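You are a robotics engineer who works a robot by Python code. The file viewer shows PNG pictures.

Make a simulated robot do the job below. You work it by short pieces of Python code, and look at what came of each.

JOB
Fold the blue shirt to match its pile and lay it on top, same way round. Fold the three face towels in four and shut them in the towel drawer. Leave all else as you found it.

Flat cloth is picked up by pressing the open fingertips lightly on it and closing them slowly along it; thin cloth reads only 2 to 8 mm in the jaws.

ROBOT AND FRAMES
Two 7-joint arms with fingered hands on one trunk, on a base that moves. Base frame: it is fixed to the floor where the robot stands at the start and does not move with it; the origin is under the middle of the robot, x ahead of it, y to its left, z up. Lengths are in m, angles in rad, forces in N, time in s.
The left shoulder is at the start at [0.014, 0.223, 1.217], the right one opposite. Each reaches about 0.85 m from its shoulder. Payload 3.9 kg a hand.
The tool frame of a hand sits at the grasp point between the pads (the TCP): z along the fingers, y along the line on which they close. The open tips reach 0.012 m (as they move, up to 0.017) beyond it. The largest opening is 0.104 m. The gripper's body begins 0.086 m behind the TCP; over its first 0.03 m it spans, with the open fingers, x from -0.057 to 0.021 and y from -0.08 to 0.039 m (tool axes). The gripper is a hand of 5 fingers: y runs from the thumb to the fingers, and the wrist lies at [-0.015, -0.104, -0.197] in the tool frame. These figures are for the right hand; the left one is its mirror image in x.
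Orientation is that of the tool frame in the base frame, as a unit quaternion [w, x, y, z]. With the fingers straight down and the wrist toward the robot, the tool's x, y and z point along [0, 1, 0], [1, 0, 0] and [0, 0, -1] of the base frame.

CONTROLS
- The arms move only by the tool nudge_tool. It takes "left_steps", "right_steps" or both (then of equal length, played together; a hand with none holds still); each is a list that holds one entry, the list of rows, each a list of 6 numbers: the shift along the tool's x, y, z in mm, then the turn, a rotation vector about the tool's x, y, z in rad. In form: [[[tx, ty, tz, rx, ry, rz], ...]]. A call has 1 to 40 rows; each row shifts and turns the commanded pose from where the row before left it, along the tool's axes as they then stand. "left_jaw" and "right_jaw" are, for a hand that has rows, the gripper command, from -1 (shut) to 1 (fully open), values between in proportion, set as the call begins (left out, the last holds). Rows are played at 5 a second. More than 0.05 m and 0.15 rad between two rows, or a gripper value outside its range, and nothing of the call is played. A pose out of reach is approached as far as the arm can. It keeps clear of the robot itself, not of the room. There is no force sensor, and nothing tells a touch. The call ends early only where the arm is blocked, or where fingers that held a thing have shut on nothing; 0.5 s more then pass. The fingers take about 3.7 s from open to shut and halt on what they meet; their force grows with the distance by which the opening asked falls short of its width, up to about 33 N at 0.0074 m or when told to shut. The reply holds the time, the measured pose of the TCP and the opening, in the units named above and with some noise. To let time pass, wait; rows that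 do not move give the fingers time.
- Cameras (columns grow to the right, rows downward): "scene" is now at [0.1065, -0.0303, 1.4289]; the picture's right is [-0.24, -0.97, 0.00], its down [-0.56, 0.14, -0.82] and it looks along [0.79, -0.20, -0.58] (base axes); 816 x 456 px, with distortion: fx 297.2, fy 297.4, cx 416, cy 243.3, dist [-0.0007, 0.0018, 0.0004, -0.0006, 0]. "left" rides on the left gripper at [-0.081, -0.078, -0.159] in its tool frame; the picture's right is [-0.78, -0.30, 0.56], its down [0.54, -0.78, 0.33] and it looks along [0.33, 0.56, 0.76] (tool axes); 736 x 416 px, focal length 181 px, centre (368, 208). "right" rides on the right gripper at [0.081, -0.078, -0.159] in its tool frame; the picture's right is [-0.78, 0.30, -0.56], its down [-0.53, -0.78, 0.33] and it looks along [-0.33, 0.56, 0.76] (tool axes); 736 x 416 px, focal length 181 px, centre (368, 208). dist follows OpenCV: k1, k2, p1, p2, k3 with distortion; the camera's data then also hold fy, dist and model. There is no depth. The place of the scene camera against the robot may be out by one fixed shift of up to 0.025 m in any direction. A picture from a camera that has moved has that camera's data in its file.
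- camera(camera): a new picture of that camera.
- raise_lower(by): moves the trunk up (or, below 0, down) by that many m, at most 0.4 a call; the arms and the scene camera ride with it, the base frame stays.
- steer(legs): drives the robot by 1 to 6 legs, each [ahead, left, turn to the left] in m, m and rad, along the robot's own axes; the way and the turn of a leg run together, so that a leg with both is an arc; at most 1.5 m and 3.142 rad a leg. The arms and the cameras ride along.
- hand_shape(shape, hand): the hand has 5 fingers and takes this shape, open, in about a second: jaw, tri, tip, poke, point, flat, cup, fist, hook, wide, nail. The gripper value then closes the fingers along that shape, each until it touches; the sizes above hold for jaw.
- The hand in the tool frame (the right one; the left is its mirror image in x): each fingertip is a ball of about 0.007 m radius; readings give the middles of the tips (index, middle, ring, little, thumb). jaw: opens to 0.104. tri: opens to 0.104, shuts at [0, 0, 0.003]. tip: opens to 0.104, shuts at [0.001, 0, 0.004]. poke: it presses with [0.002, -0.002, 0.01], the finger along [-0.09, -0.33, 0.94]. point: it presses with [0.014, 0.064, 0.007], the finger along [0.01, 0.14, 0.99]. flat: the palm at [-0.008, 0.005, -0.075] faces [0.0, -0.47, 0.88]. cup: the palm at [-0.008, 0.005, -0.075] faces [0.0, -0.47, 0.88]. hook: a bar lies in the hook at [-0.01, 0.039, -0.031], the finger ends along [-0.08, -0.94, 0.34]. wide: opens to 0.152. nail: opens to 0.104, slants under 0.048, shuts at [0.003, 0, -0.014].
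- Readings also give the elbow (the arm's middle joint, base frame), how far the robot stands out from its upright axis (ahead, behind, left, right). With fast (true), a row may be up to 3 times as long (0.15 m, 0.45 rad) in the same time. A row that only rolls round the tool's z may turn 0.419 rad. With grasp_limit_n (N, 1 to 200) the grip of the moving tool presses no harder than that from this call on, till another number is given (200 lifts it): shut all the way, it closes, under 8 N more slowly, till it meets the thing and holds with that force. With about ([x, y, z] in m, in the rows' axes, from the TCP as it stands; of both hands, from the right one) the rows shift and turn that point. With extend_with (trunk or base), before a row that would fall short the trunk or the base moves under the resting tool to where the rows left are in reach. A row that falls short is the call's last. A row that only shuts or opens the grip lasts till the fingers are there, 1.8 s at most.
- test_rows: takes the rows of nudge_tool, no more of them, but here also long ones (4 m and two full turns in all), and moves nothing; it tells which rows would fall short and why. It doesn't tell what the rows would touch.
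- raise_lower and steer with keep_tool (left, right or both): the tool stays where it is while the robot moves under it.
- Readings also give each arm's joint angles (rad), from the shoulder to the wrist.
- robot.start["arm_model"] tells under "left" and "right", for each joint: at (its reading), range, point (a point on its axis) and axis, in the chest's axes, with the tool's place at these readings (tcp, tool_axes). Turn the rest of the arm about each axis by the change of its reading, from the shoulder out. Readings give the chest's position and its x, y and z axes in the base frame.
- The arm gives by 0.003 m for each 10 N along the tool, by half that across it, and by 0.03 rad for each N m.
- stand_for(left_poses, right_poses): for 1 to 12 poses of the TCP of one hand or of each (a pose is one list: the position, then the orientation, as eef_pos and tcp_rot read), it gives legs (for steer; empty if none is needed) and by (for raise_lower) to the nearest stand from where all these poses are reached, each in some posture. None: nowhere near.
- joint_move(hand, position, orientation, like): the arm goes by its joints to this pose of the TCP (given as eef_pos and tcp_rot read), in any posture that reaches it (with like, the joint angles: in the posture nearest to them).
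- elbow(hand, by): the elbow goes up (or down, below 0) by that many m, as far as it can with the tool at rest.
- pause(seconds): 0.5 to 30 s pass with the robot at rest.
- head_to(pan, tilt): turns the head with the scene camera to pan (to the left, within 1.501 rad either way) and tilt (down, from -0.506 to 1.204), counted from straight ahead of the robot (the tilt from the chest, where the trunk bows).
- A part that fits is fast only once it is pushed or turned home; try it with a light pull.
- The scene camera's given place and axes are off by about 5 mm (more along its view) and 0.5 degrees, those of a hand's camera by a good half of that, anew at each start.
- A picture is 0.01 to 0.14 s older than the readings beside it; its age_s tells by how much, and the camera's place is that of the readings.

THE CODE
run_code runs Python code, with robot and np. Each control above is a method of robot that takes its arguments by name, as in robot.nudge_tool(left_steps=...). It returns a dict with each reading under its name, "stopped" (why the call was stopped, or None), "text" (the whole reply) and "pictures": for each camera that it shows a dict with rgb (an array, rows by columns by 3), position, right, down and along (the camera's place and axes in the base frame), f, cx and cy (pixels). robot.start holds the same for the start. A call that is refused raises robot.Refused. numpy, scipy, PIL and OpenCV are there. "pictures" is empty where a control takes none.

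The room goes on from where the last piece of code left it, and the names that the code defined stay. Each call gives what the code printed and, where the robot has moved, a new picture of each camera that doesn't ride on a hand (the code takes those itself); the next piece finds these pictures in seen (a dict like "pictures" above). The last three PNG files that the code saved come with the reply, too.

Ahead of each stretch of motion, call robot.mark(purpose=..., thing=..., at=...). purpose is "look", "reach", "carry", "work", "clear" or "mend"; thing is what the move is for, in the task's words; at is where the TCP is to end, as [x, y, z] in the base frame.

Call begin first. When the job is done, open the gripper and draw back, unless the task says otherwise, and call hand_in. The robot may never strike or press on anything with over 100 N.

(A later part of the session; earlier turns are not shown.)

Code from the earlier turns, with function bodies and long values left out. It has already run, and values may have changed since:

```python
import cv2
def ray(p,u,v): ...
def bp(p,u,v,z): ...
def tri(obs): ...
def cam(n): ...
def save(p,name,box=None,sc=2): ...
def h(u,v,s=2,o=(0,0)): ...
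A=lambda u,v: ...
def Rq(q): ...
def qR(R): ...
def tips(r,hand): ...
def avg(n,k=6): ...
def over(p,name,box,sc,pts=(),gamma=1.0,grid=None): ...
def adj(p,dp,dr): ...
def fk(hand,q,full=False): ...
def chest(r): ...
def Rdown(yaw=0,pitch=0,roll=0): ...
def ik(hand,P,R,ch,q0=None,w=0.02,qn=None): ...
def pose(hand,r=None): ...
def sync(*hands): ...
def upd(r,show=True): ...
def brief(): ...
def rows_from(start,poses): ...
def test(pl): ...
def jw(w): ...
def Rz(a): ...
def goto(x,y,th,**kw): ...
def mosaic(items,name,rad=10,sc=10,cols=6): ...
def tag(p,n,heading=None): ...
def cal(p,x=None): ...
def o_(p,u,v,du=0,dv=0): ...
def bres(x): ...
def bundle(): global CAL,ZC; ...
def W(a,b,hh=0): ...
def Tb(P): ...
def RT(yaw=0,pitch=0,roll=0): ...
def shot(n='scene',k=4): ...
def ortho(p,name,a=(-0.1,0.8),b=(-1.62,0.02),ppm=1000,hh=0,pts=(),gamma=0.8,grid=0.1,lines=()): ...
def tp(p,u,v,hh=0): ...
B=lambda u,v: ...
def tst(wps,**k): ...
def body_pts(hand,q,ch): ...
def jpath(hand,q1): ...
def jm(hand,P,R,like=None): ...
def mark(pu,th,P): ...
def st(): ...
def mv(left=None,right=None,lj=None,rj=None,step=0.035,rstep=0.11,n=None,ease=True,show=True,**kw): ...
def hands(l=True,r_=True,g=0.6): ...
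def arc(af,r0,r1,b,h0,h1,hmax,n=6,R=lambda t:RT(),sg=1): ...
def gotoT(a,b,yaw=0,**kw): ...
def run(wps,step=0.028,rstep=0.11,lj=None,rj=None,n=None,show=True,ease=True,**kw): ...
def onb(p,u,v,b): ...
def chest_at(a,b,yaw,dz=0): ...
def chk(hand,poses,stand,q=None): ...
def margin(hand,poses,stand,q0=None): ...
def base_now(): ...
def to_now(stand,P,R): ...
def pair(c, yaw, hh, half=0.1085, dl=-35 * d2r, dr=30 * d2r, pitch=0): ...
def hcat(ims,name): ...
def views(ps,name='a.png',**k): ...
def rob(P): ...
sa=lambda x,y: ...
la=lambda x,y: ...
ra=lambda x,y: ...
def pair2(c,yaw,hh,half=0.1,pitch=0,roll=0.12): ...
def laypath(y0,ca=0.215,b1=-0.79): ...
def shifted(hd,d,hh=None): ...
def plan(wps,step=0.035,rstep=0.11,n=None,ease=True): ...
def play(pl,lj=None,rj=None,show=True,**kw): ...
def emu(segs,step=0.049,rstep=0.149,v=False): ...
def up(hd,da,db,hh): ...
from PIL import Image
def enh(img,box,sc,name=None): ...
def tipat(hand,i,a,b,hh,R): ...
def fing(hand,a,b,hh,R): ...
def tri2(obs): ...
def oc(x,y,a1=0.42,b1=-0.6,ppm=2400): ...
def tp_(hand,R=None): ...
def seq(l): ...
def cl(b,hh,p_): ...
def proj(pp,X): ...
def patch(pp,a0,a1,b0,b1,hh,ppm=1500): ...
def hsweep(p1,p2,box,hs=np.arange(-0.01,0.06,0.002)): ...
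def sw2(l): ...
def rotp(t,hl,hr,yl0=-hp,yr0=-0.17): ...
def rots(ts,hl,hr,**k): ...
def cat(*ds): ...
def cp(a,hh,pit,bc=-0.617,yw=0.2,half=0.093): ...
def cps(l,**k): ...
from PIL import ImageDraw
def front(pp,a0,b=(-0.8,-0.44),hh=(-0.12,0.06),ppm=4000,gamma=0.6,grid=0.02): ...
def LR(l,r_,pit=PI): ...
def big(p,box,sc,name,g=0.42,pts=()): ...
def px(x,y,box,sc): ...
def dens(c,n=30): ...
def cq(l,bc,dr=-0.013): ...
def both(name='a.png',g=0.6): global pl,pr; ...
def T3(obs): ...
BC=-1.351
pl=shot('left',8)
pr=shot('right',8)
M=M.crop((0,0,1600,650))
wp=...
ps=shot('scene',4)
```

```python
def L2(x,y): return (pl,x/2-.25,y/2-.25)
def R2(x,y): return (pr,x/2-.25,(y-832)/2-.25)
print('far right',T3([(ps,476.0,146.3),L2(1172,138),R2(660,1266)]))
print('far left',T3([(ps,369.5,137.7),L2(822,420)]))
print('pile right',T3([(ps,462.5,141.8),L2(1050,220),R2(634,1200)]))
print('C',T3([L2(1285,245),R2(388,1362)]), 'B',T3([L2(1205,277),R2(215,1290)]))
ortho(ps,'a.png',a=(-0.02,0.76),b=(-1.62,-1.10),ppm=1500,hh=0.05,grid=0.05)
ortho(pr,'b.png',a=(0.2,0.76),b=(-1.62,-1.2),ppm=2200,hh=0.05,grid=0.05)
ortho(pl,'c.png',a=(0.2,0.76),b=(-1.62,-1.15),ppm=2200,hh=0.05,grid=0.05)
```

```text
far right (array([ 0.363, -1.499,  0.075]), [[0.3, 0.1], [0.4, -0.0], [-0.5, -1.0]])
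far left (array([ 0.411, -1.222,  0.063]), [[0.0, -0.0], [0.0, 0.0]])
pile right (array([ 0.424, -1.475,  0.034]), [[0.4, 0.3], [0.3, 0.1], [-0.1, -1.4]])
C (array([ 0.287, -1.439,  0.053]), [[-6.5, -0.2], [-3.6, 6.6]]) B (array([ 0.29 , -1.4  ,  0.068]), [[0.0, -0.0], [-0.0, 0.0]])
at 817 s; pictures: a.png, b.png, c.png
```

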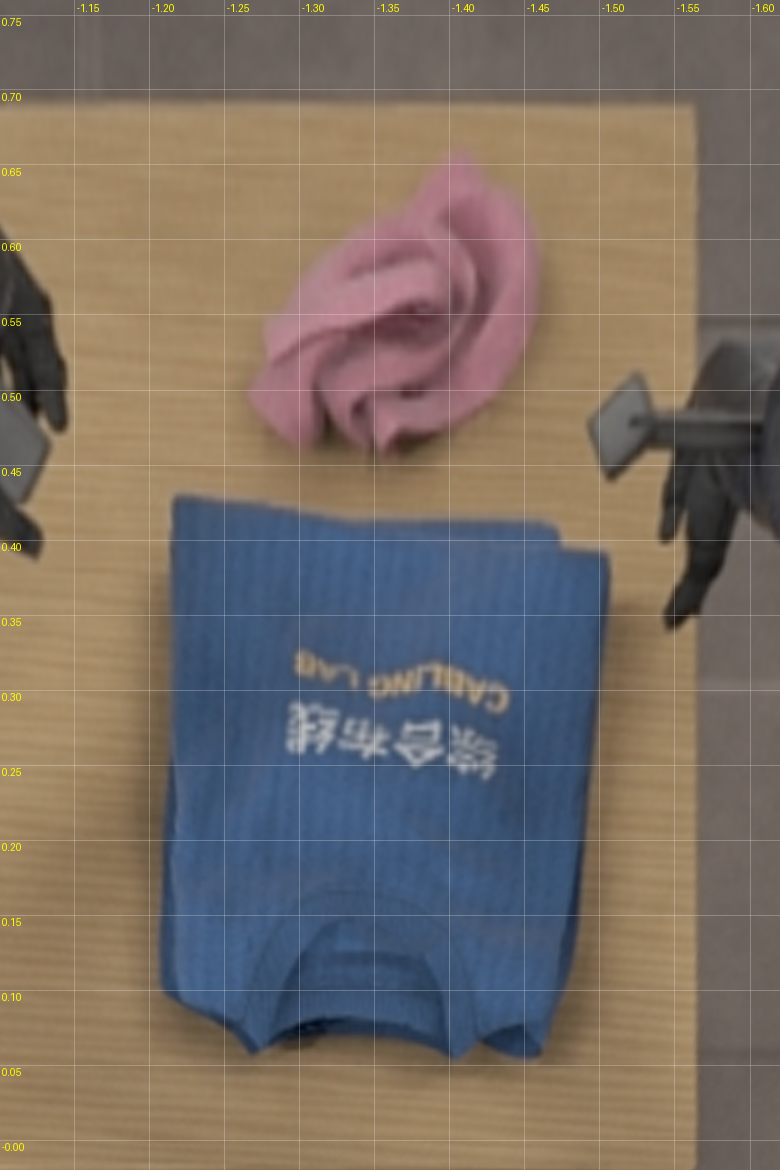

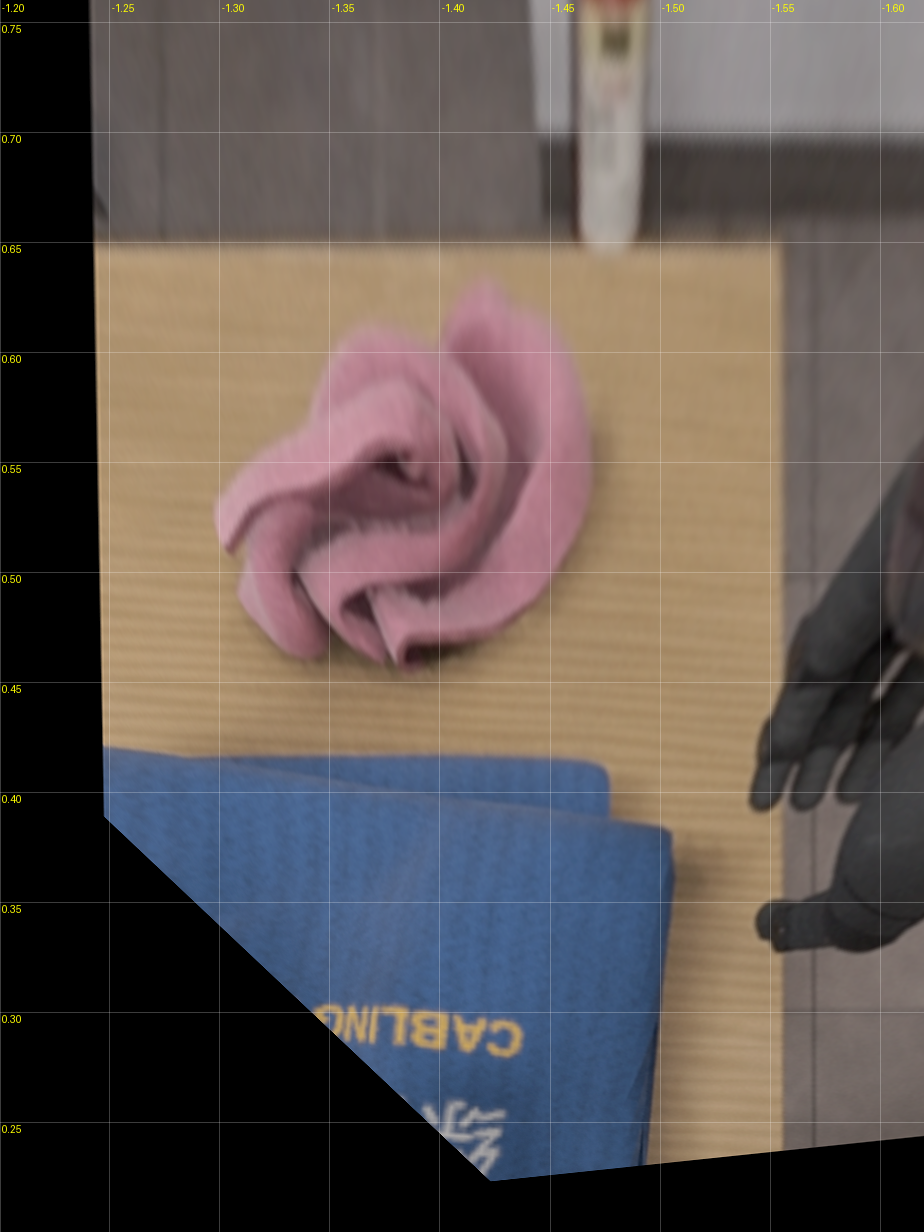

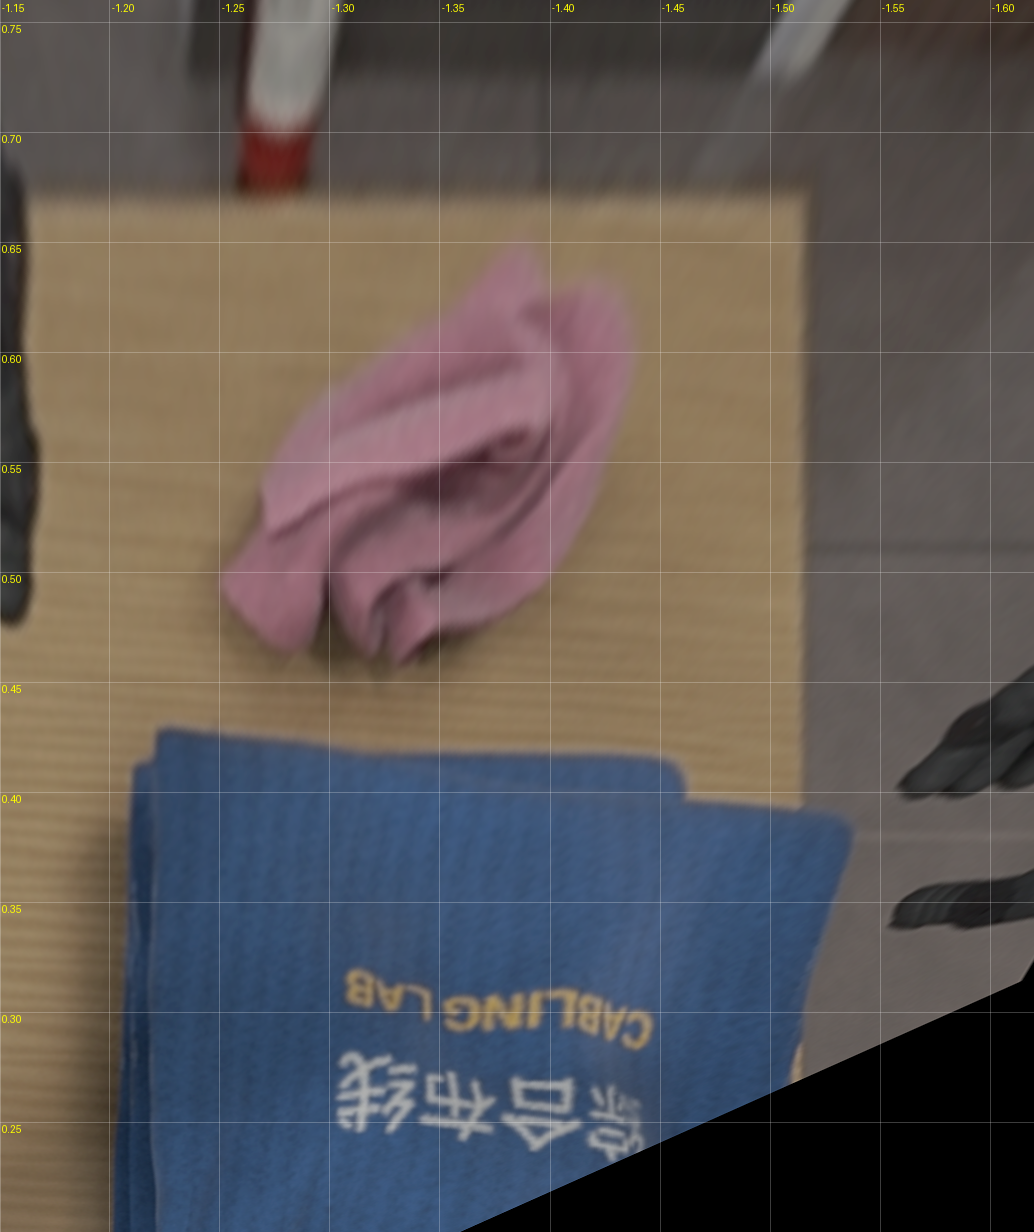

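```python
mark('mend','blue shirt',W(0.36,-1.545,0.07))
gotoT(-0.165,-1.23,0,keep_tool='right'); sync(); st()
ps=shot('scene',4)
ortho(ps,'a.png',a=(-0.02,0.76),b=(-1.62,-1.10),ppm=1500,hh=0.07,grid=0.05)
both('b.png')
```

```text
t 820.9 stopped None base [0.4528, -1.4029, -0.063] chest [0.4241, -1.4022, 1.2178] out [0.68, 0.35, 0.51, 0.54]
  left [1.0837, -1.2604, 0.9335] w 0.0395 err [0. 0. 0.] q [1.29, 0.773, -1.527, 1.546, 0.654, -0.641, 0.904] el [0.727, -0.982, 1.146]
  right [0.9569, -1.7539, 0.8538] w 0.0356 err [0. 0. 0.] q [0.445, 0.836, -0.545, 1.73, 0.532, -0.998, 0.574] el [0.545, -1.869, 1.018]
robot T [-0.1642 -1.2261] -0.003500000000000003
left T [ 0.4571 -1.0464  0.1495] err [0. 0. 0.] rot [0. 0. 0.] w 0.0395 tips h [154.1, 154.0, 158.0, 169.6, 138.4]
right T [ 0.3599 -1.5465  0.0698] err [0. 0. 0.] rot [0. 0. 0.] w 0.0356 tips h [69.4, 69.2, 72.6, 85.3, 63.6]
at 821 s; pictures: scene, a.png, b.png
```

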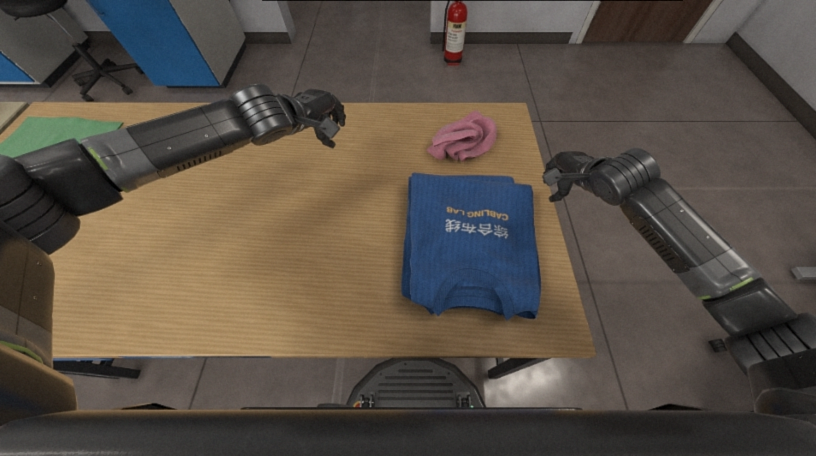

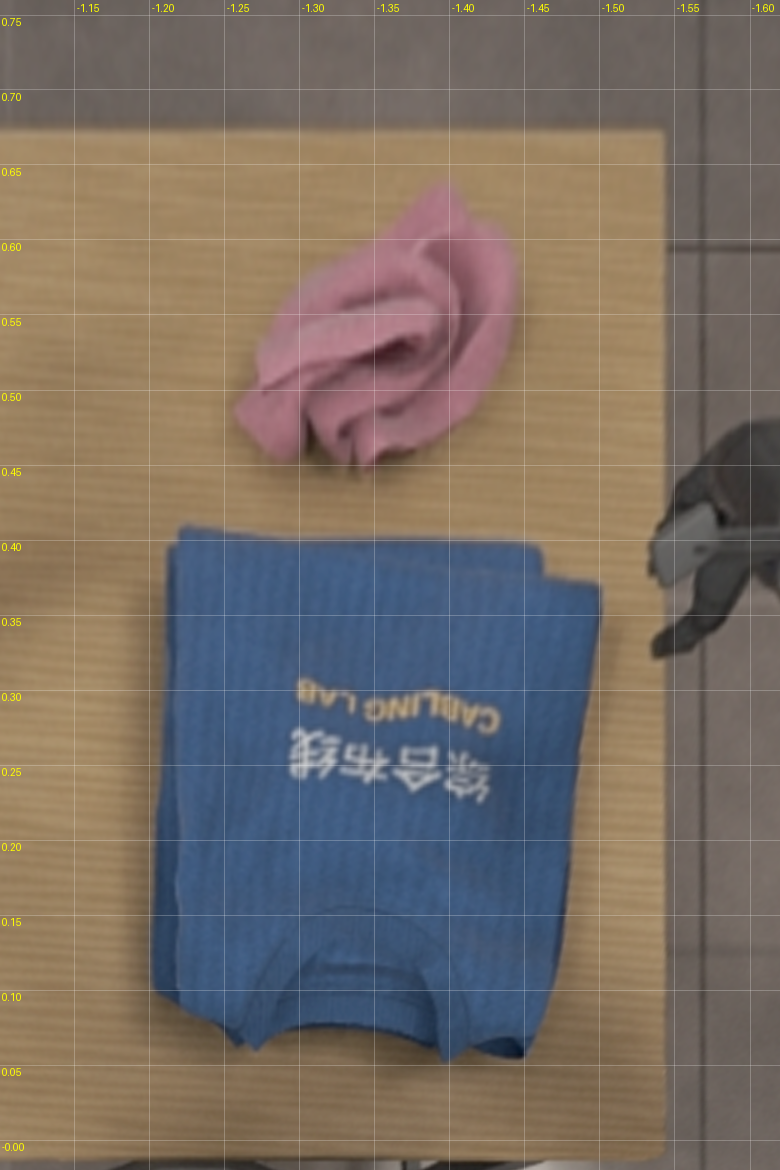

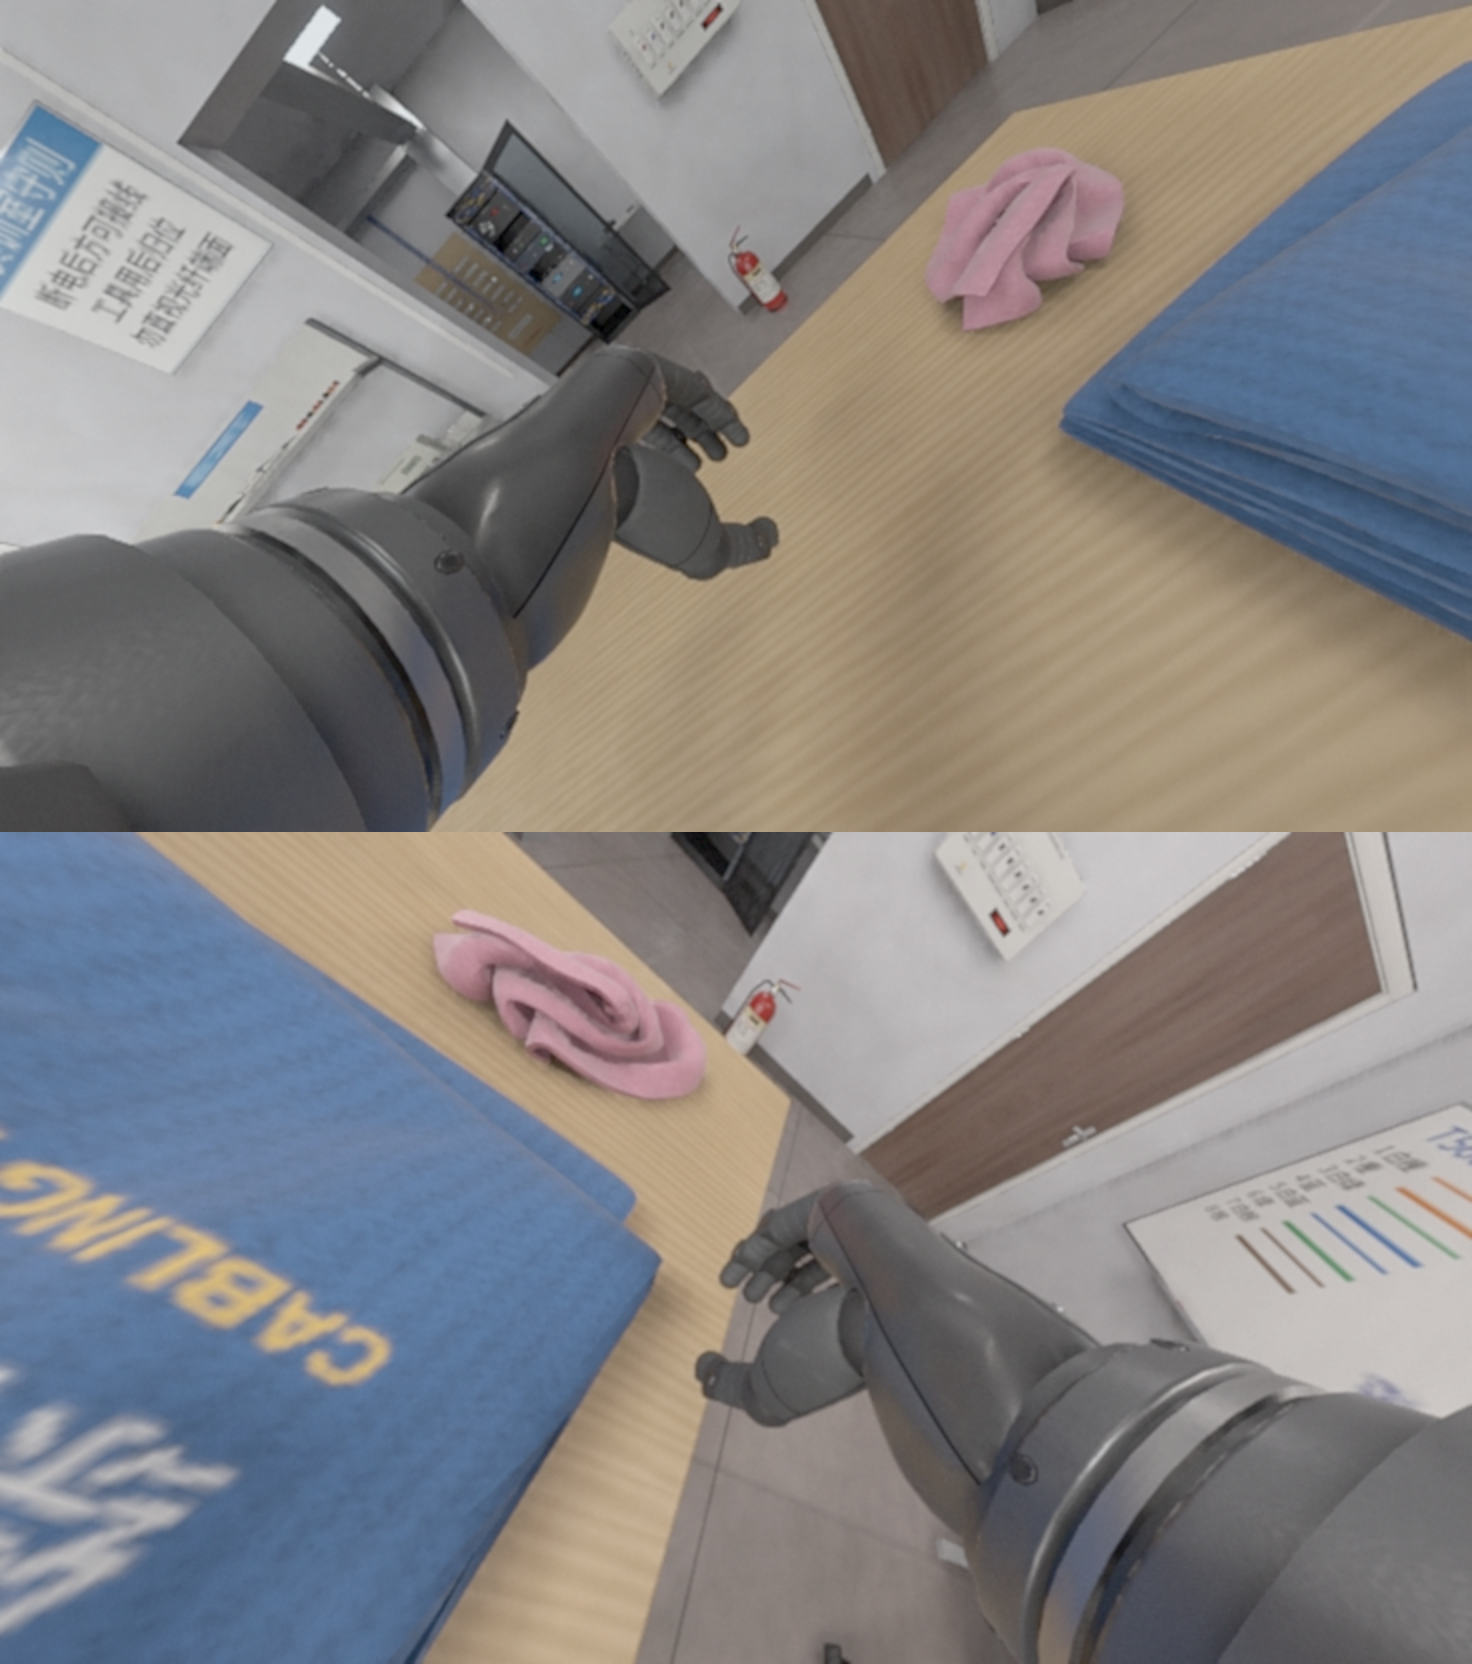

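```python
def side(pp,b0,a=(0.2,0.5),hh=(-0.02,0.1),ppm=4500,gamma=0.6,grid=0.02):
    Hh,A=np.meshgrid(np.arange(hh[1],hh[0],-1/ppm),np.arange(a[1],a[0],-1/ppm),indexing='ij')
    o=W(0,b0,0); X=o+A[...,None]*(W(1,b0,0)-o)+Hh[...,None]*np.array([0,0,1.0])
    uv=proj(pp,X).astype(np.float32)
    im=cv2.remap(pp['rgb'],uv[...,0],uv[...,1],cv2.INTER_CUBIC)
    im=(255*(im/255.)**gamma).astype(np.uint8); I=Image.fromarray(im); d=ImageDraw.Draw(I,'RGBA')
    for v in np.arange(np.ceil(a[0]/grid)*grid,a[1],grid):
        x=(a[1]-v)*ppm; d.line([(x,0),(x,I.size[1])],fill=(255,255,255,50)); d.text((x+2,2),'%.2f'%v,fill=(255,255,0))
    for v in np.arange(np.ceil(hh[0]/grid)*grid,hh[1],grid):
        y=(hh[1]-v)*ppm; d.line([(0,y),(I.size[0],y)],fill=(255,255,255,50)); d.text((2,y+2),'%.2f'%v,fill=(255,255,0))
    return np.array(I)
pl=shot('left',8)
Image.fromarray(side(pl,-1.208)).save('a.png')
print('pile top corner',T3([(ps,408.5,177),L2(1066,408)]),'ours',T3([(ps,412.5,173.5),L2(1122,384)]))
over(ps,'b.png',(395,100,555,220),8,[],0.7,grid=10)
over(pl,'c.png',(440,50,590,190),8,[],0.8,grid=10)
```

```text
pile top corner (array([ 0.431, -1.211,  0.031]), [[0.3, -0.6], [0.6, 1.4]]) ours (array([ 0.41 , -1.221,  0.063]), [[-0.3, 0.5], [-0.5, -1.3]])
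at 821 s; pictures: a.png, b.png, c.png
```

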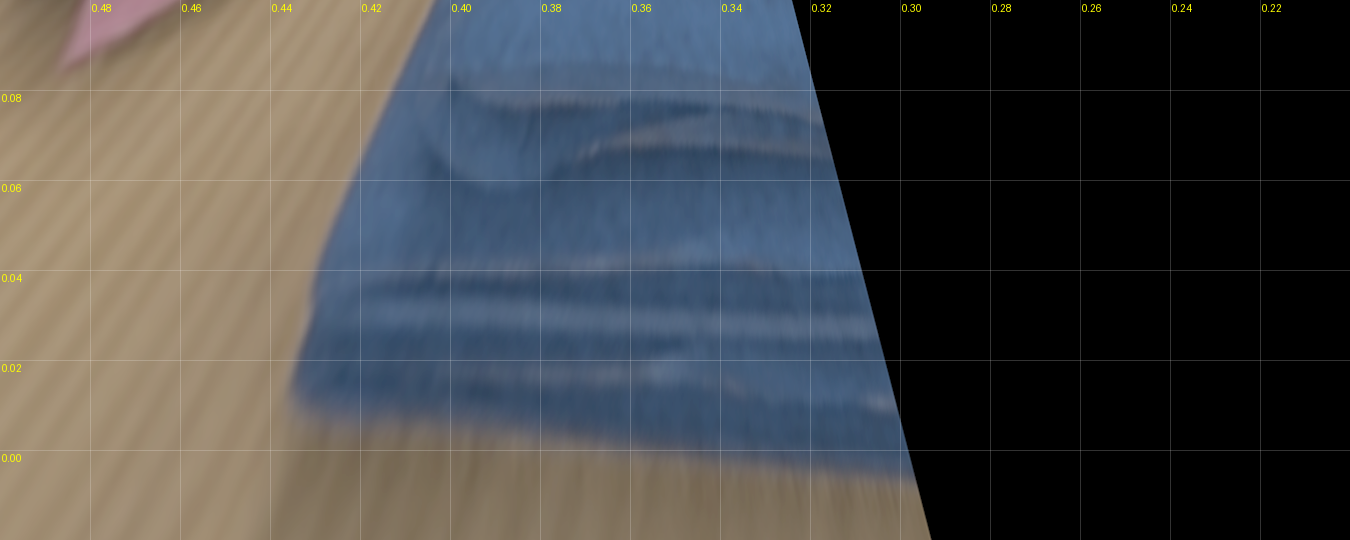

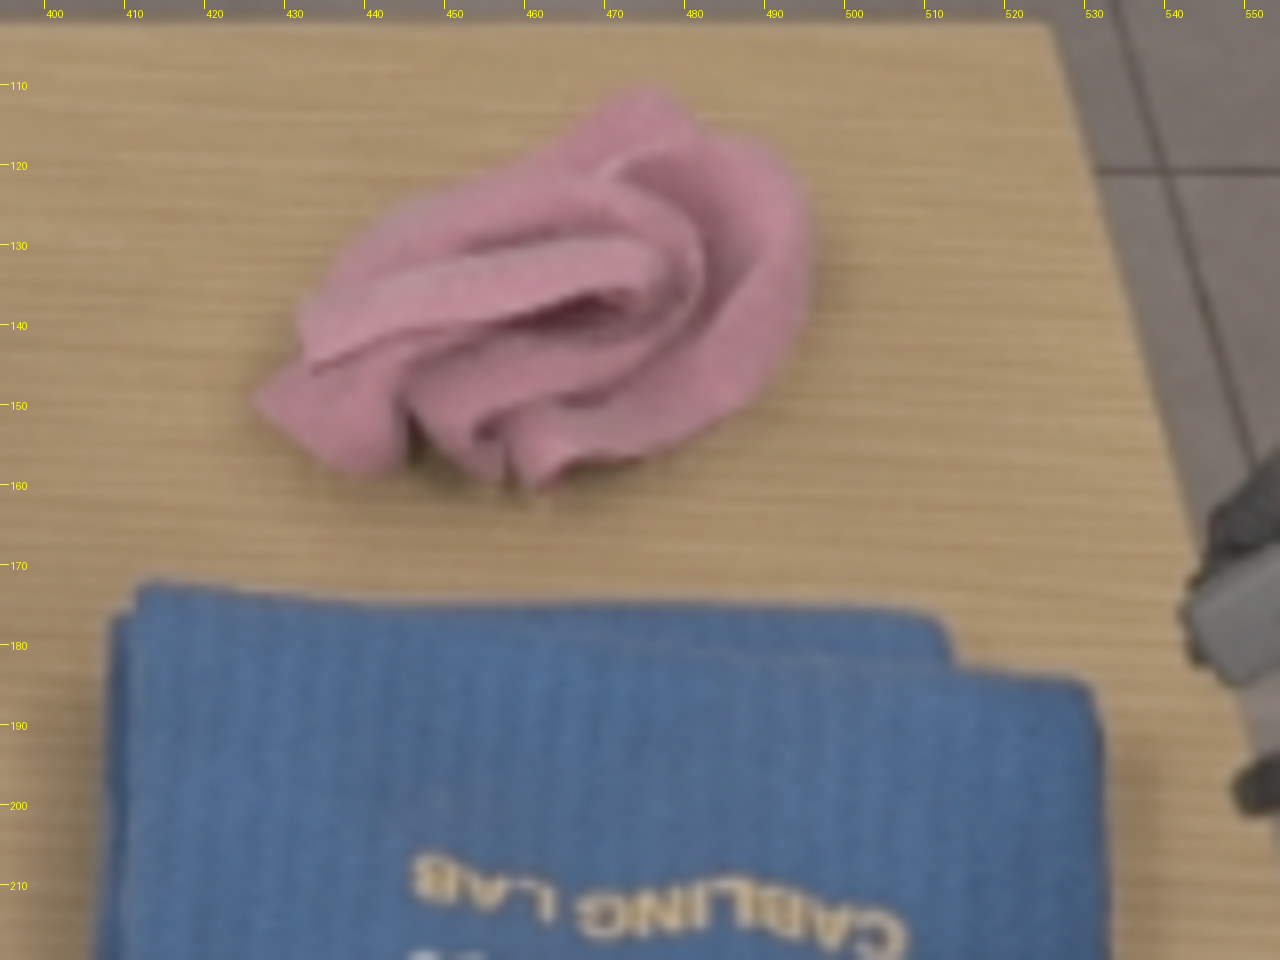

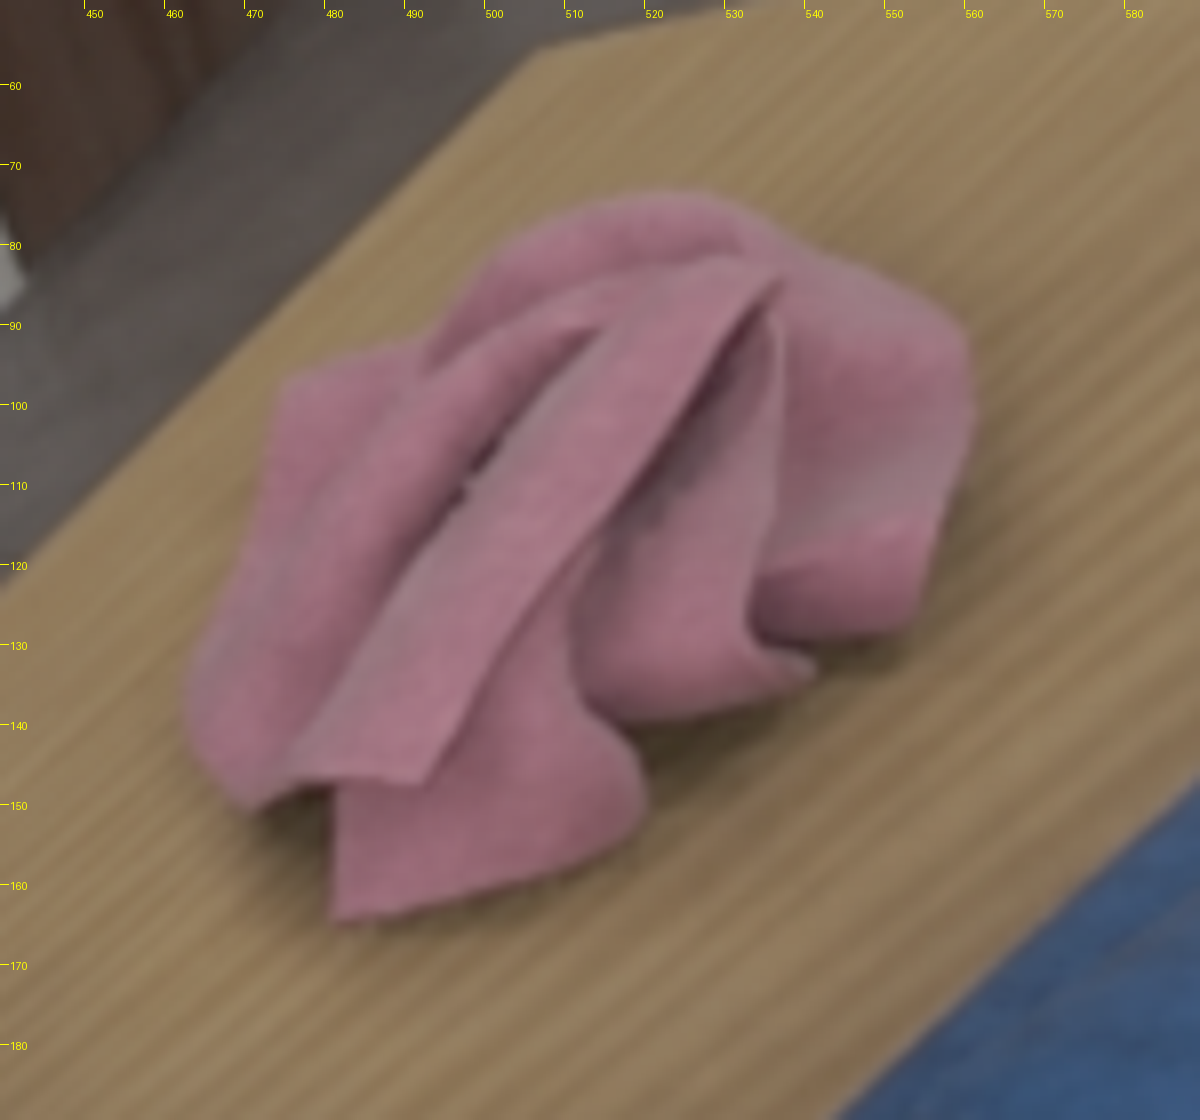

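```python
mark('mend','blue shirt',W(0.36,-1.452,0.055))
Rr=RT(-0.15,0)
run({'right':[(W(0.361,-1.52,0.105),RT(-0.05,-0.08)),(W(0.363,-1.462,0.10),RT(-0.13,-0.02)),(W(0.363,-1.452,0.075),Rr),(W(0.363,-1.452,0.055),Rr)]},rj=0.05,step=0.018)
hands(l=False); pl=shot('left',4); over(pl,'a.png',(500,0,736,200),5,[],0.6)
```

```text
t 823.3
left T [ 0.4573 -1.0454  0.1492] err [ 0.1  1.  -0.3] rot [0. 0. 0.] w 0.0395 tips h [153.8, 153.7, 157.7, 169.3, 138.1]
right T [ 0.3633 -1.4513  0.0556] err [0.3 0.7 0.6] rot [-0.006  0.001  0.004] w 0.0497 tips h [51.7, 51.9, 55.9, 68.0, 51.9]
at 823 s; pictures: scene, h.png, a.png
```

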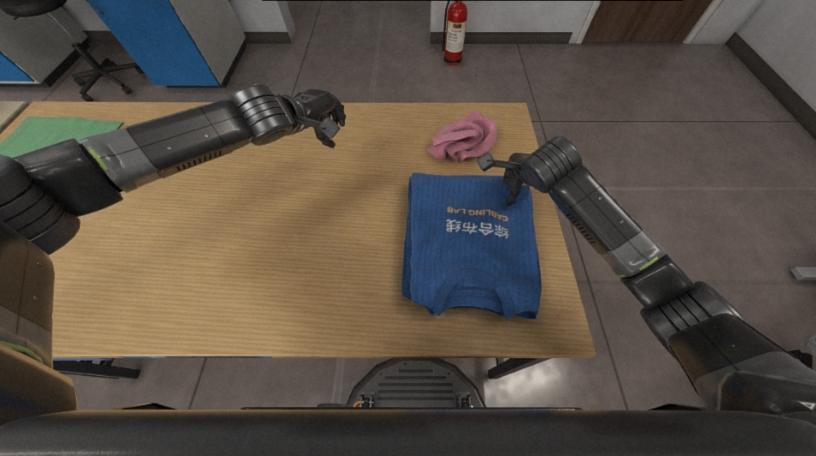

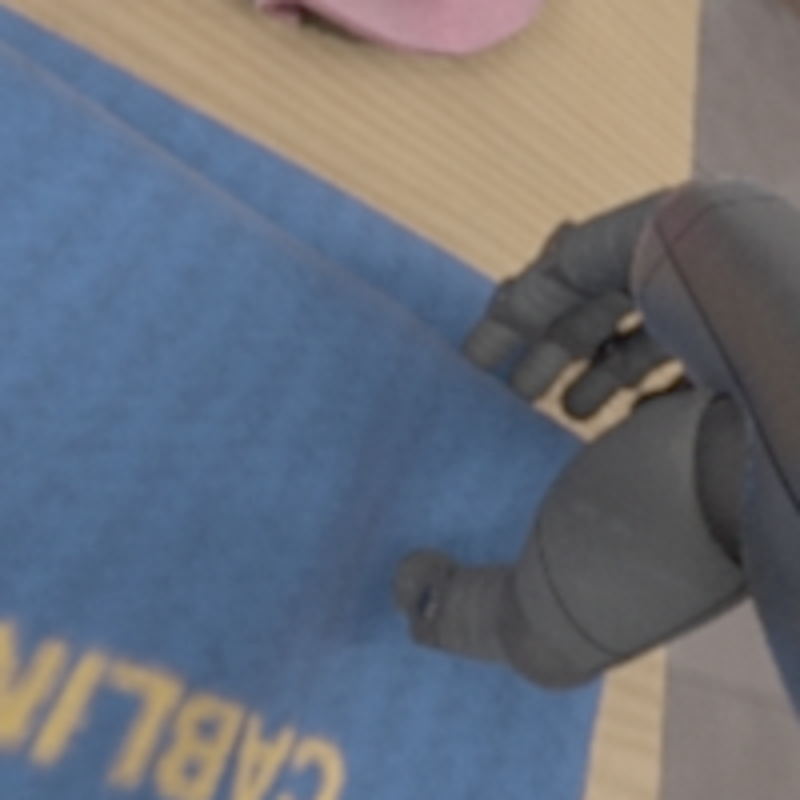

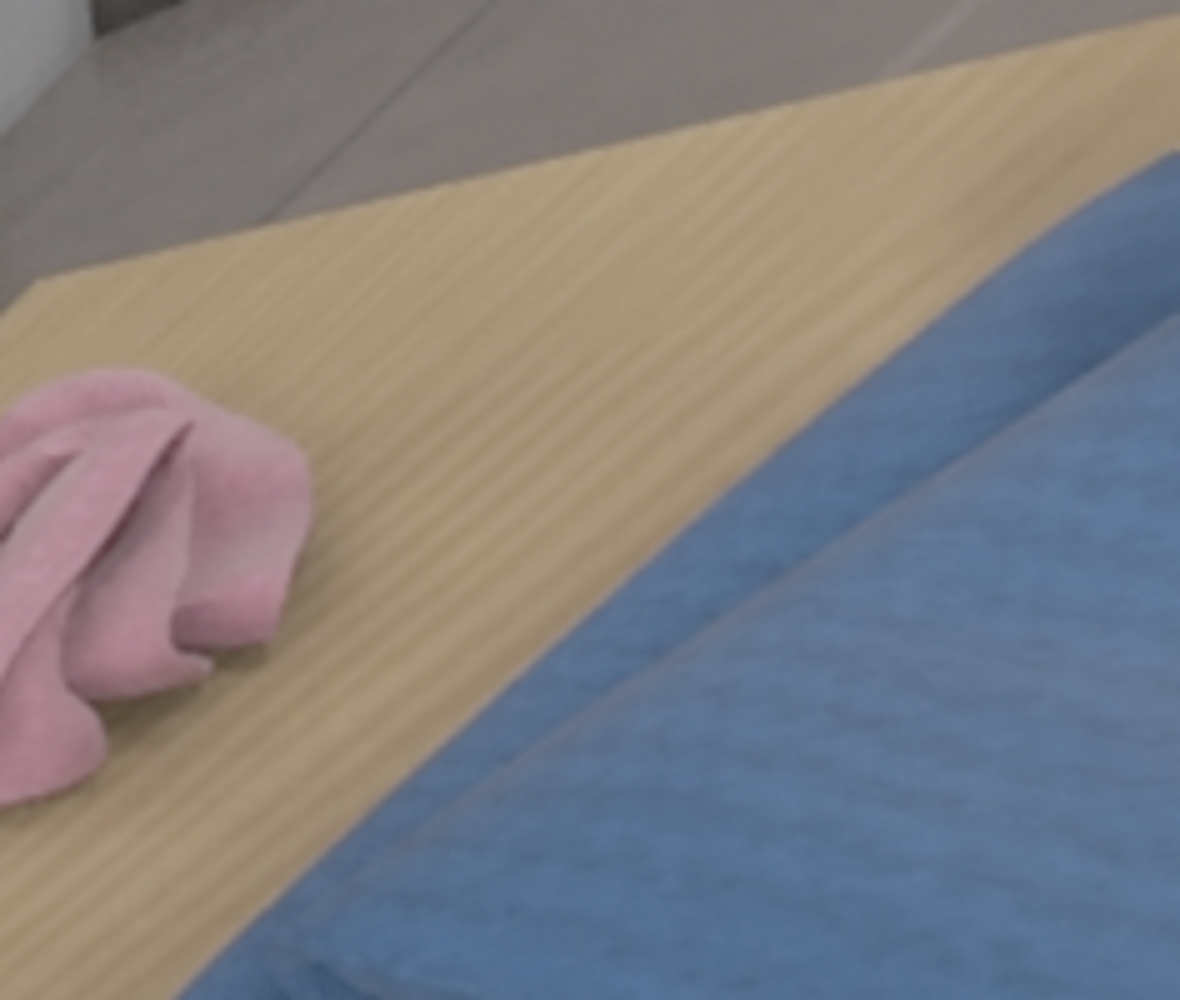

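```python
mv(right=[(W(0.358,-1.451,0.0515),Rr),(W(0.349,-1.450,0.0515),Rr)],n=9,ease=False,rj=0)
run({'right':[(W(0.356,-1.448,0.068),Rr)]},n=3)
hands(l=False)
```

```text
t 825.7
left T [ 0.4575 -1.0454  0.1492] err [ 0.3  0.9 -0.3] rot [0. 0. 0.] w 0.0395 tips h [153.8, 153.7, 157.7, 169.3, 138.1]
right T [ 0.3513 -1.4485  0.0549] err [2.3 1.5 3.4] rot [-0.005 -0.004  0.004] w 0.0023 tips h [50.2, 50.3, 54.6, 67.1, 52.1]
t 827.6
left T [ 0.4575 -1.0456  0.1493] err [ 0.4  0.7 -0.2] rot [0. 0. 0.] w 0.0395 tips h [153.9, 153.8, 157.8, 169.4, 138.2]
right T [ 0.3557 -1.4472  0.0674] err [-0.3  0.8 -0.6] rot [-0.007  0.002  0.004] w 0.0 tips h [63.6, 62.6, 66.9, 79.7, 64.5]
at 828 s; pictures: scene, h.png
```

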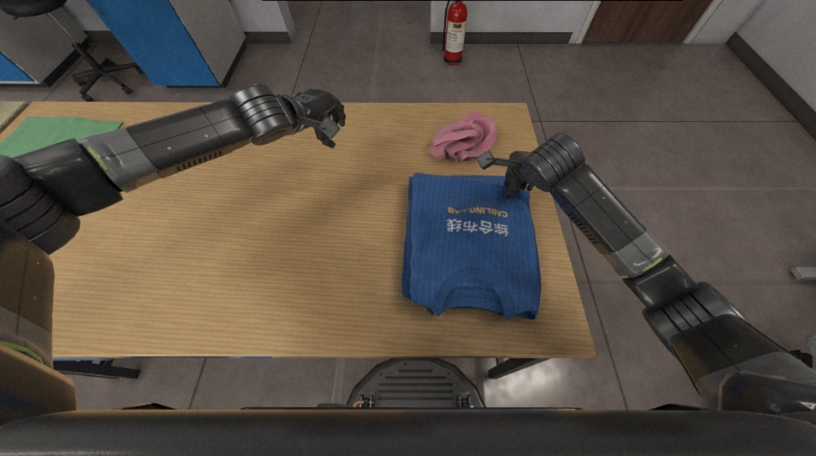

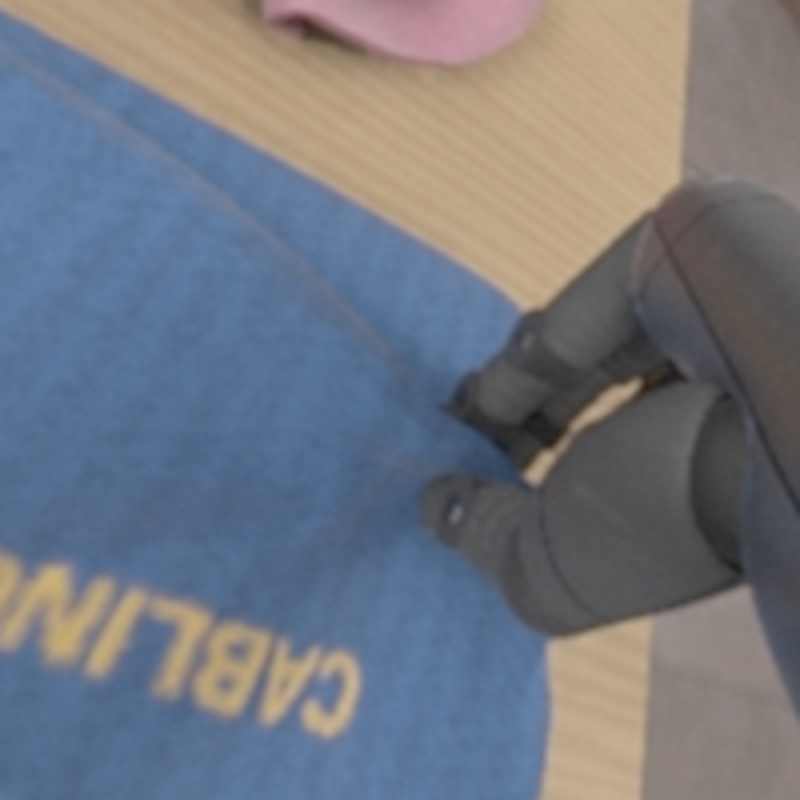

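```python
run({'right':[(W(0.375,-1.442,0.071),RT(-0.1,0.1)),(W(0.402,-1.434,0.068),RT(0,0.25))]},step=0.008)
ps=shot('scene',4); ortho(ps,'a.png',a=(-0.02,0.56),b=(-1.62,-1.10),ppm=1700,hh=0.06,grid=0.05)
pr=shot('right',4); pl=shot('left',4); over(pr,'b.png',(0,0,736,416),2,[],0.6)
```

```text
t 830.4
left T [ 0.4574 -1.0456  0.1492] err [ 0.3  0.8 -0.3] rot [0. 0. 0.] w 0.0395 tips h [153.8, 153.7, 157.7, 169.3, 138.1]
right T [ 0.402  -1.4331  0.0676] err [ 0.   0.9 -0.4] rot [-0.003 -0.002 -0.001] w 0.0 tips h [63.4, 62.1, 66.7, 78.8, 69.8]
at 840 s; pictures: scene, a.png, b.png
```

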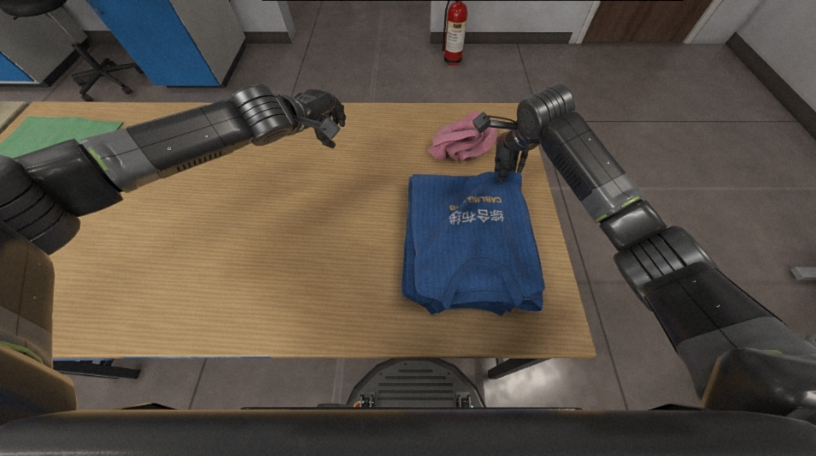

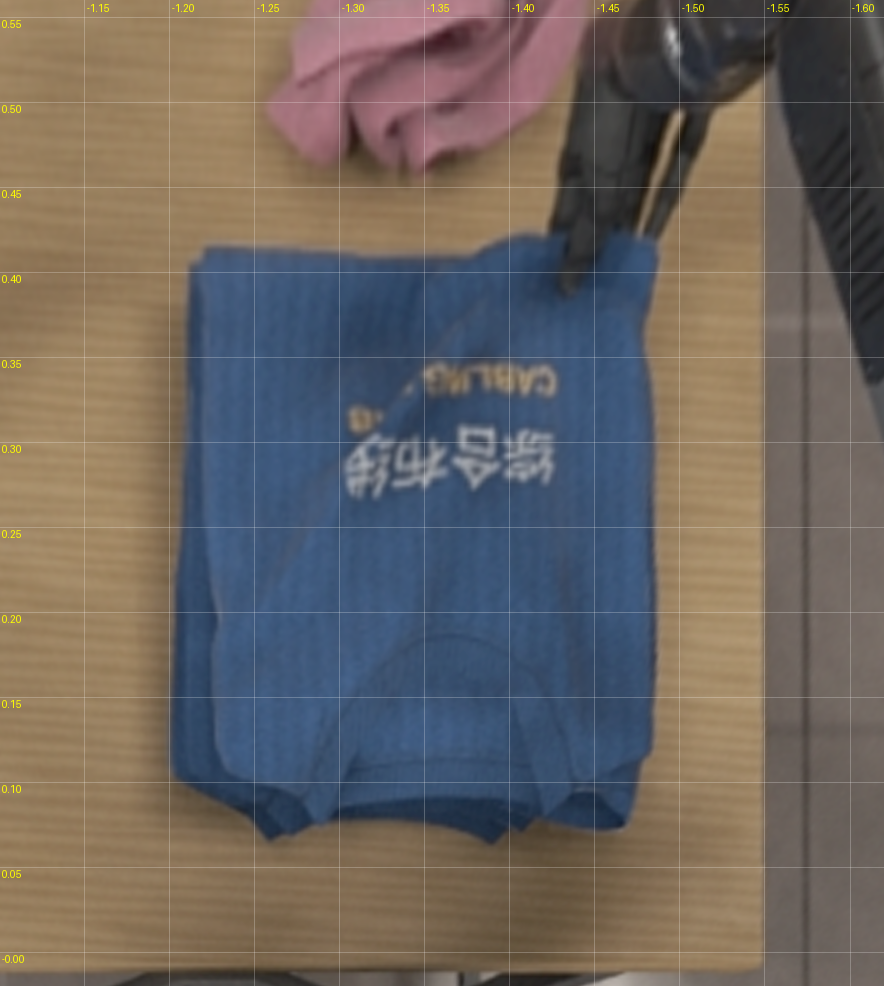

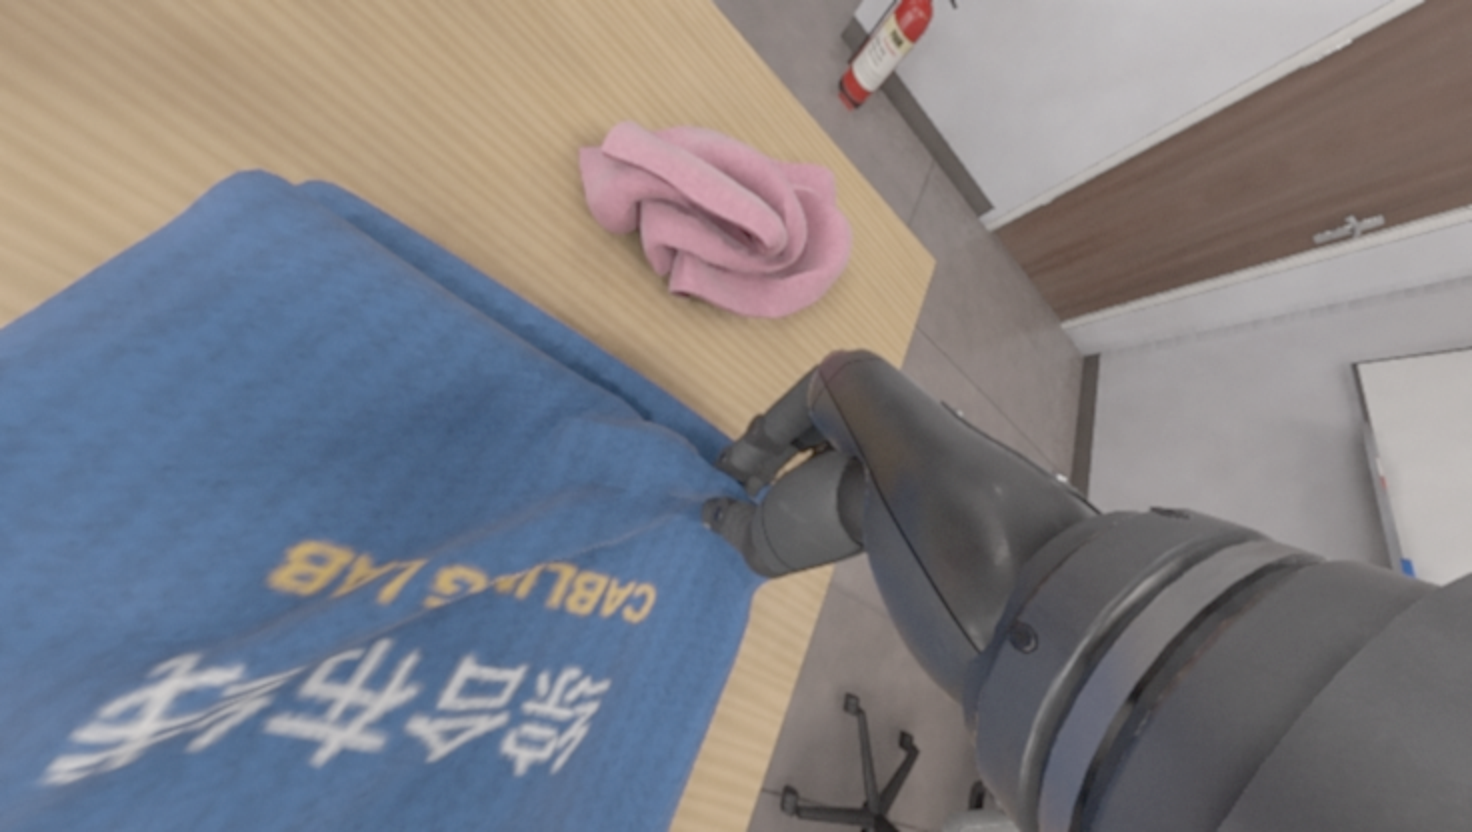

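```python
mark('clear','blue shirt',W(0.43,-1.44,0.13))
run({'right':[(W(0.420,-1.434,0.068),RT(0,0.25))]},n=5,rj=0.04,ease=False,show=False)
print('corner',T3([(ps,426,149.3),(pl,481,164.5),(pr,290,74.5)]))
print('band end',T3([(ps,433.3,145.5),(pl,492.3,147),(pr,301,75)]))
run({'right':[(W(0.428,-1.436,0.10),RT(0,0.2)),(W(0.44,-1.45,0.15),RT(0,0.05))]},step=0.02)
ps=shot('scene',6); ortho(ps,'a.png',a=(-0.02,0.56),b=(-1.62,-1.10),ppm=1700,hh=0.06,grid=0.05)
pr=shot('right',6); pl=shot('left',6); over(pr,'b.png',(0,0,736,416),2,[],0.6)
```

```text
corner (array([ 0.559, -1.259,  0.001]), [[0.3, 0.4], [0.6, 0.6], [0.4, -2.3]])
band end (array([ 0.545, -1.278,  0.029]), [[0.4, 0.0], [0.6, 0.8], [0.1, -1.9]])
t 844.0
left T [ 0.4576 -1.0456  0.1491] err [ 0.5  0.7 -0.4] rot [0. 0. 0.] w 0.0395 tips h [153.7, 153.6, 157.6, 169.2, 138.0]
right T [ 0.4405 -1.4491  0.1499] err [ 0.5  0.9 -0.1] rot [ 0.     0.005 -0.001] w 0.0413 tips h [144.6, 144.1, 148.4, 159.7, 149.0]
at 844 s; pictures: scene, a.png, b.png
```

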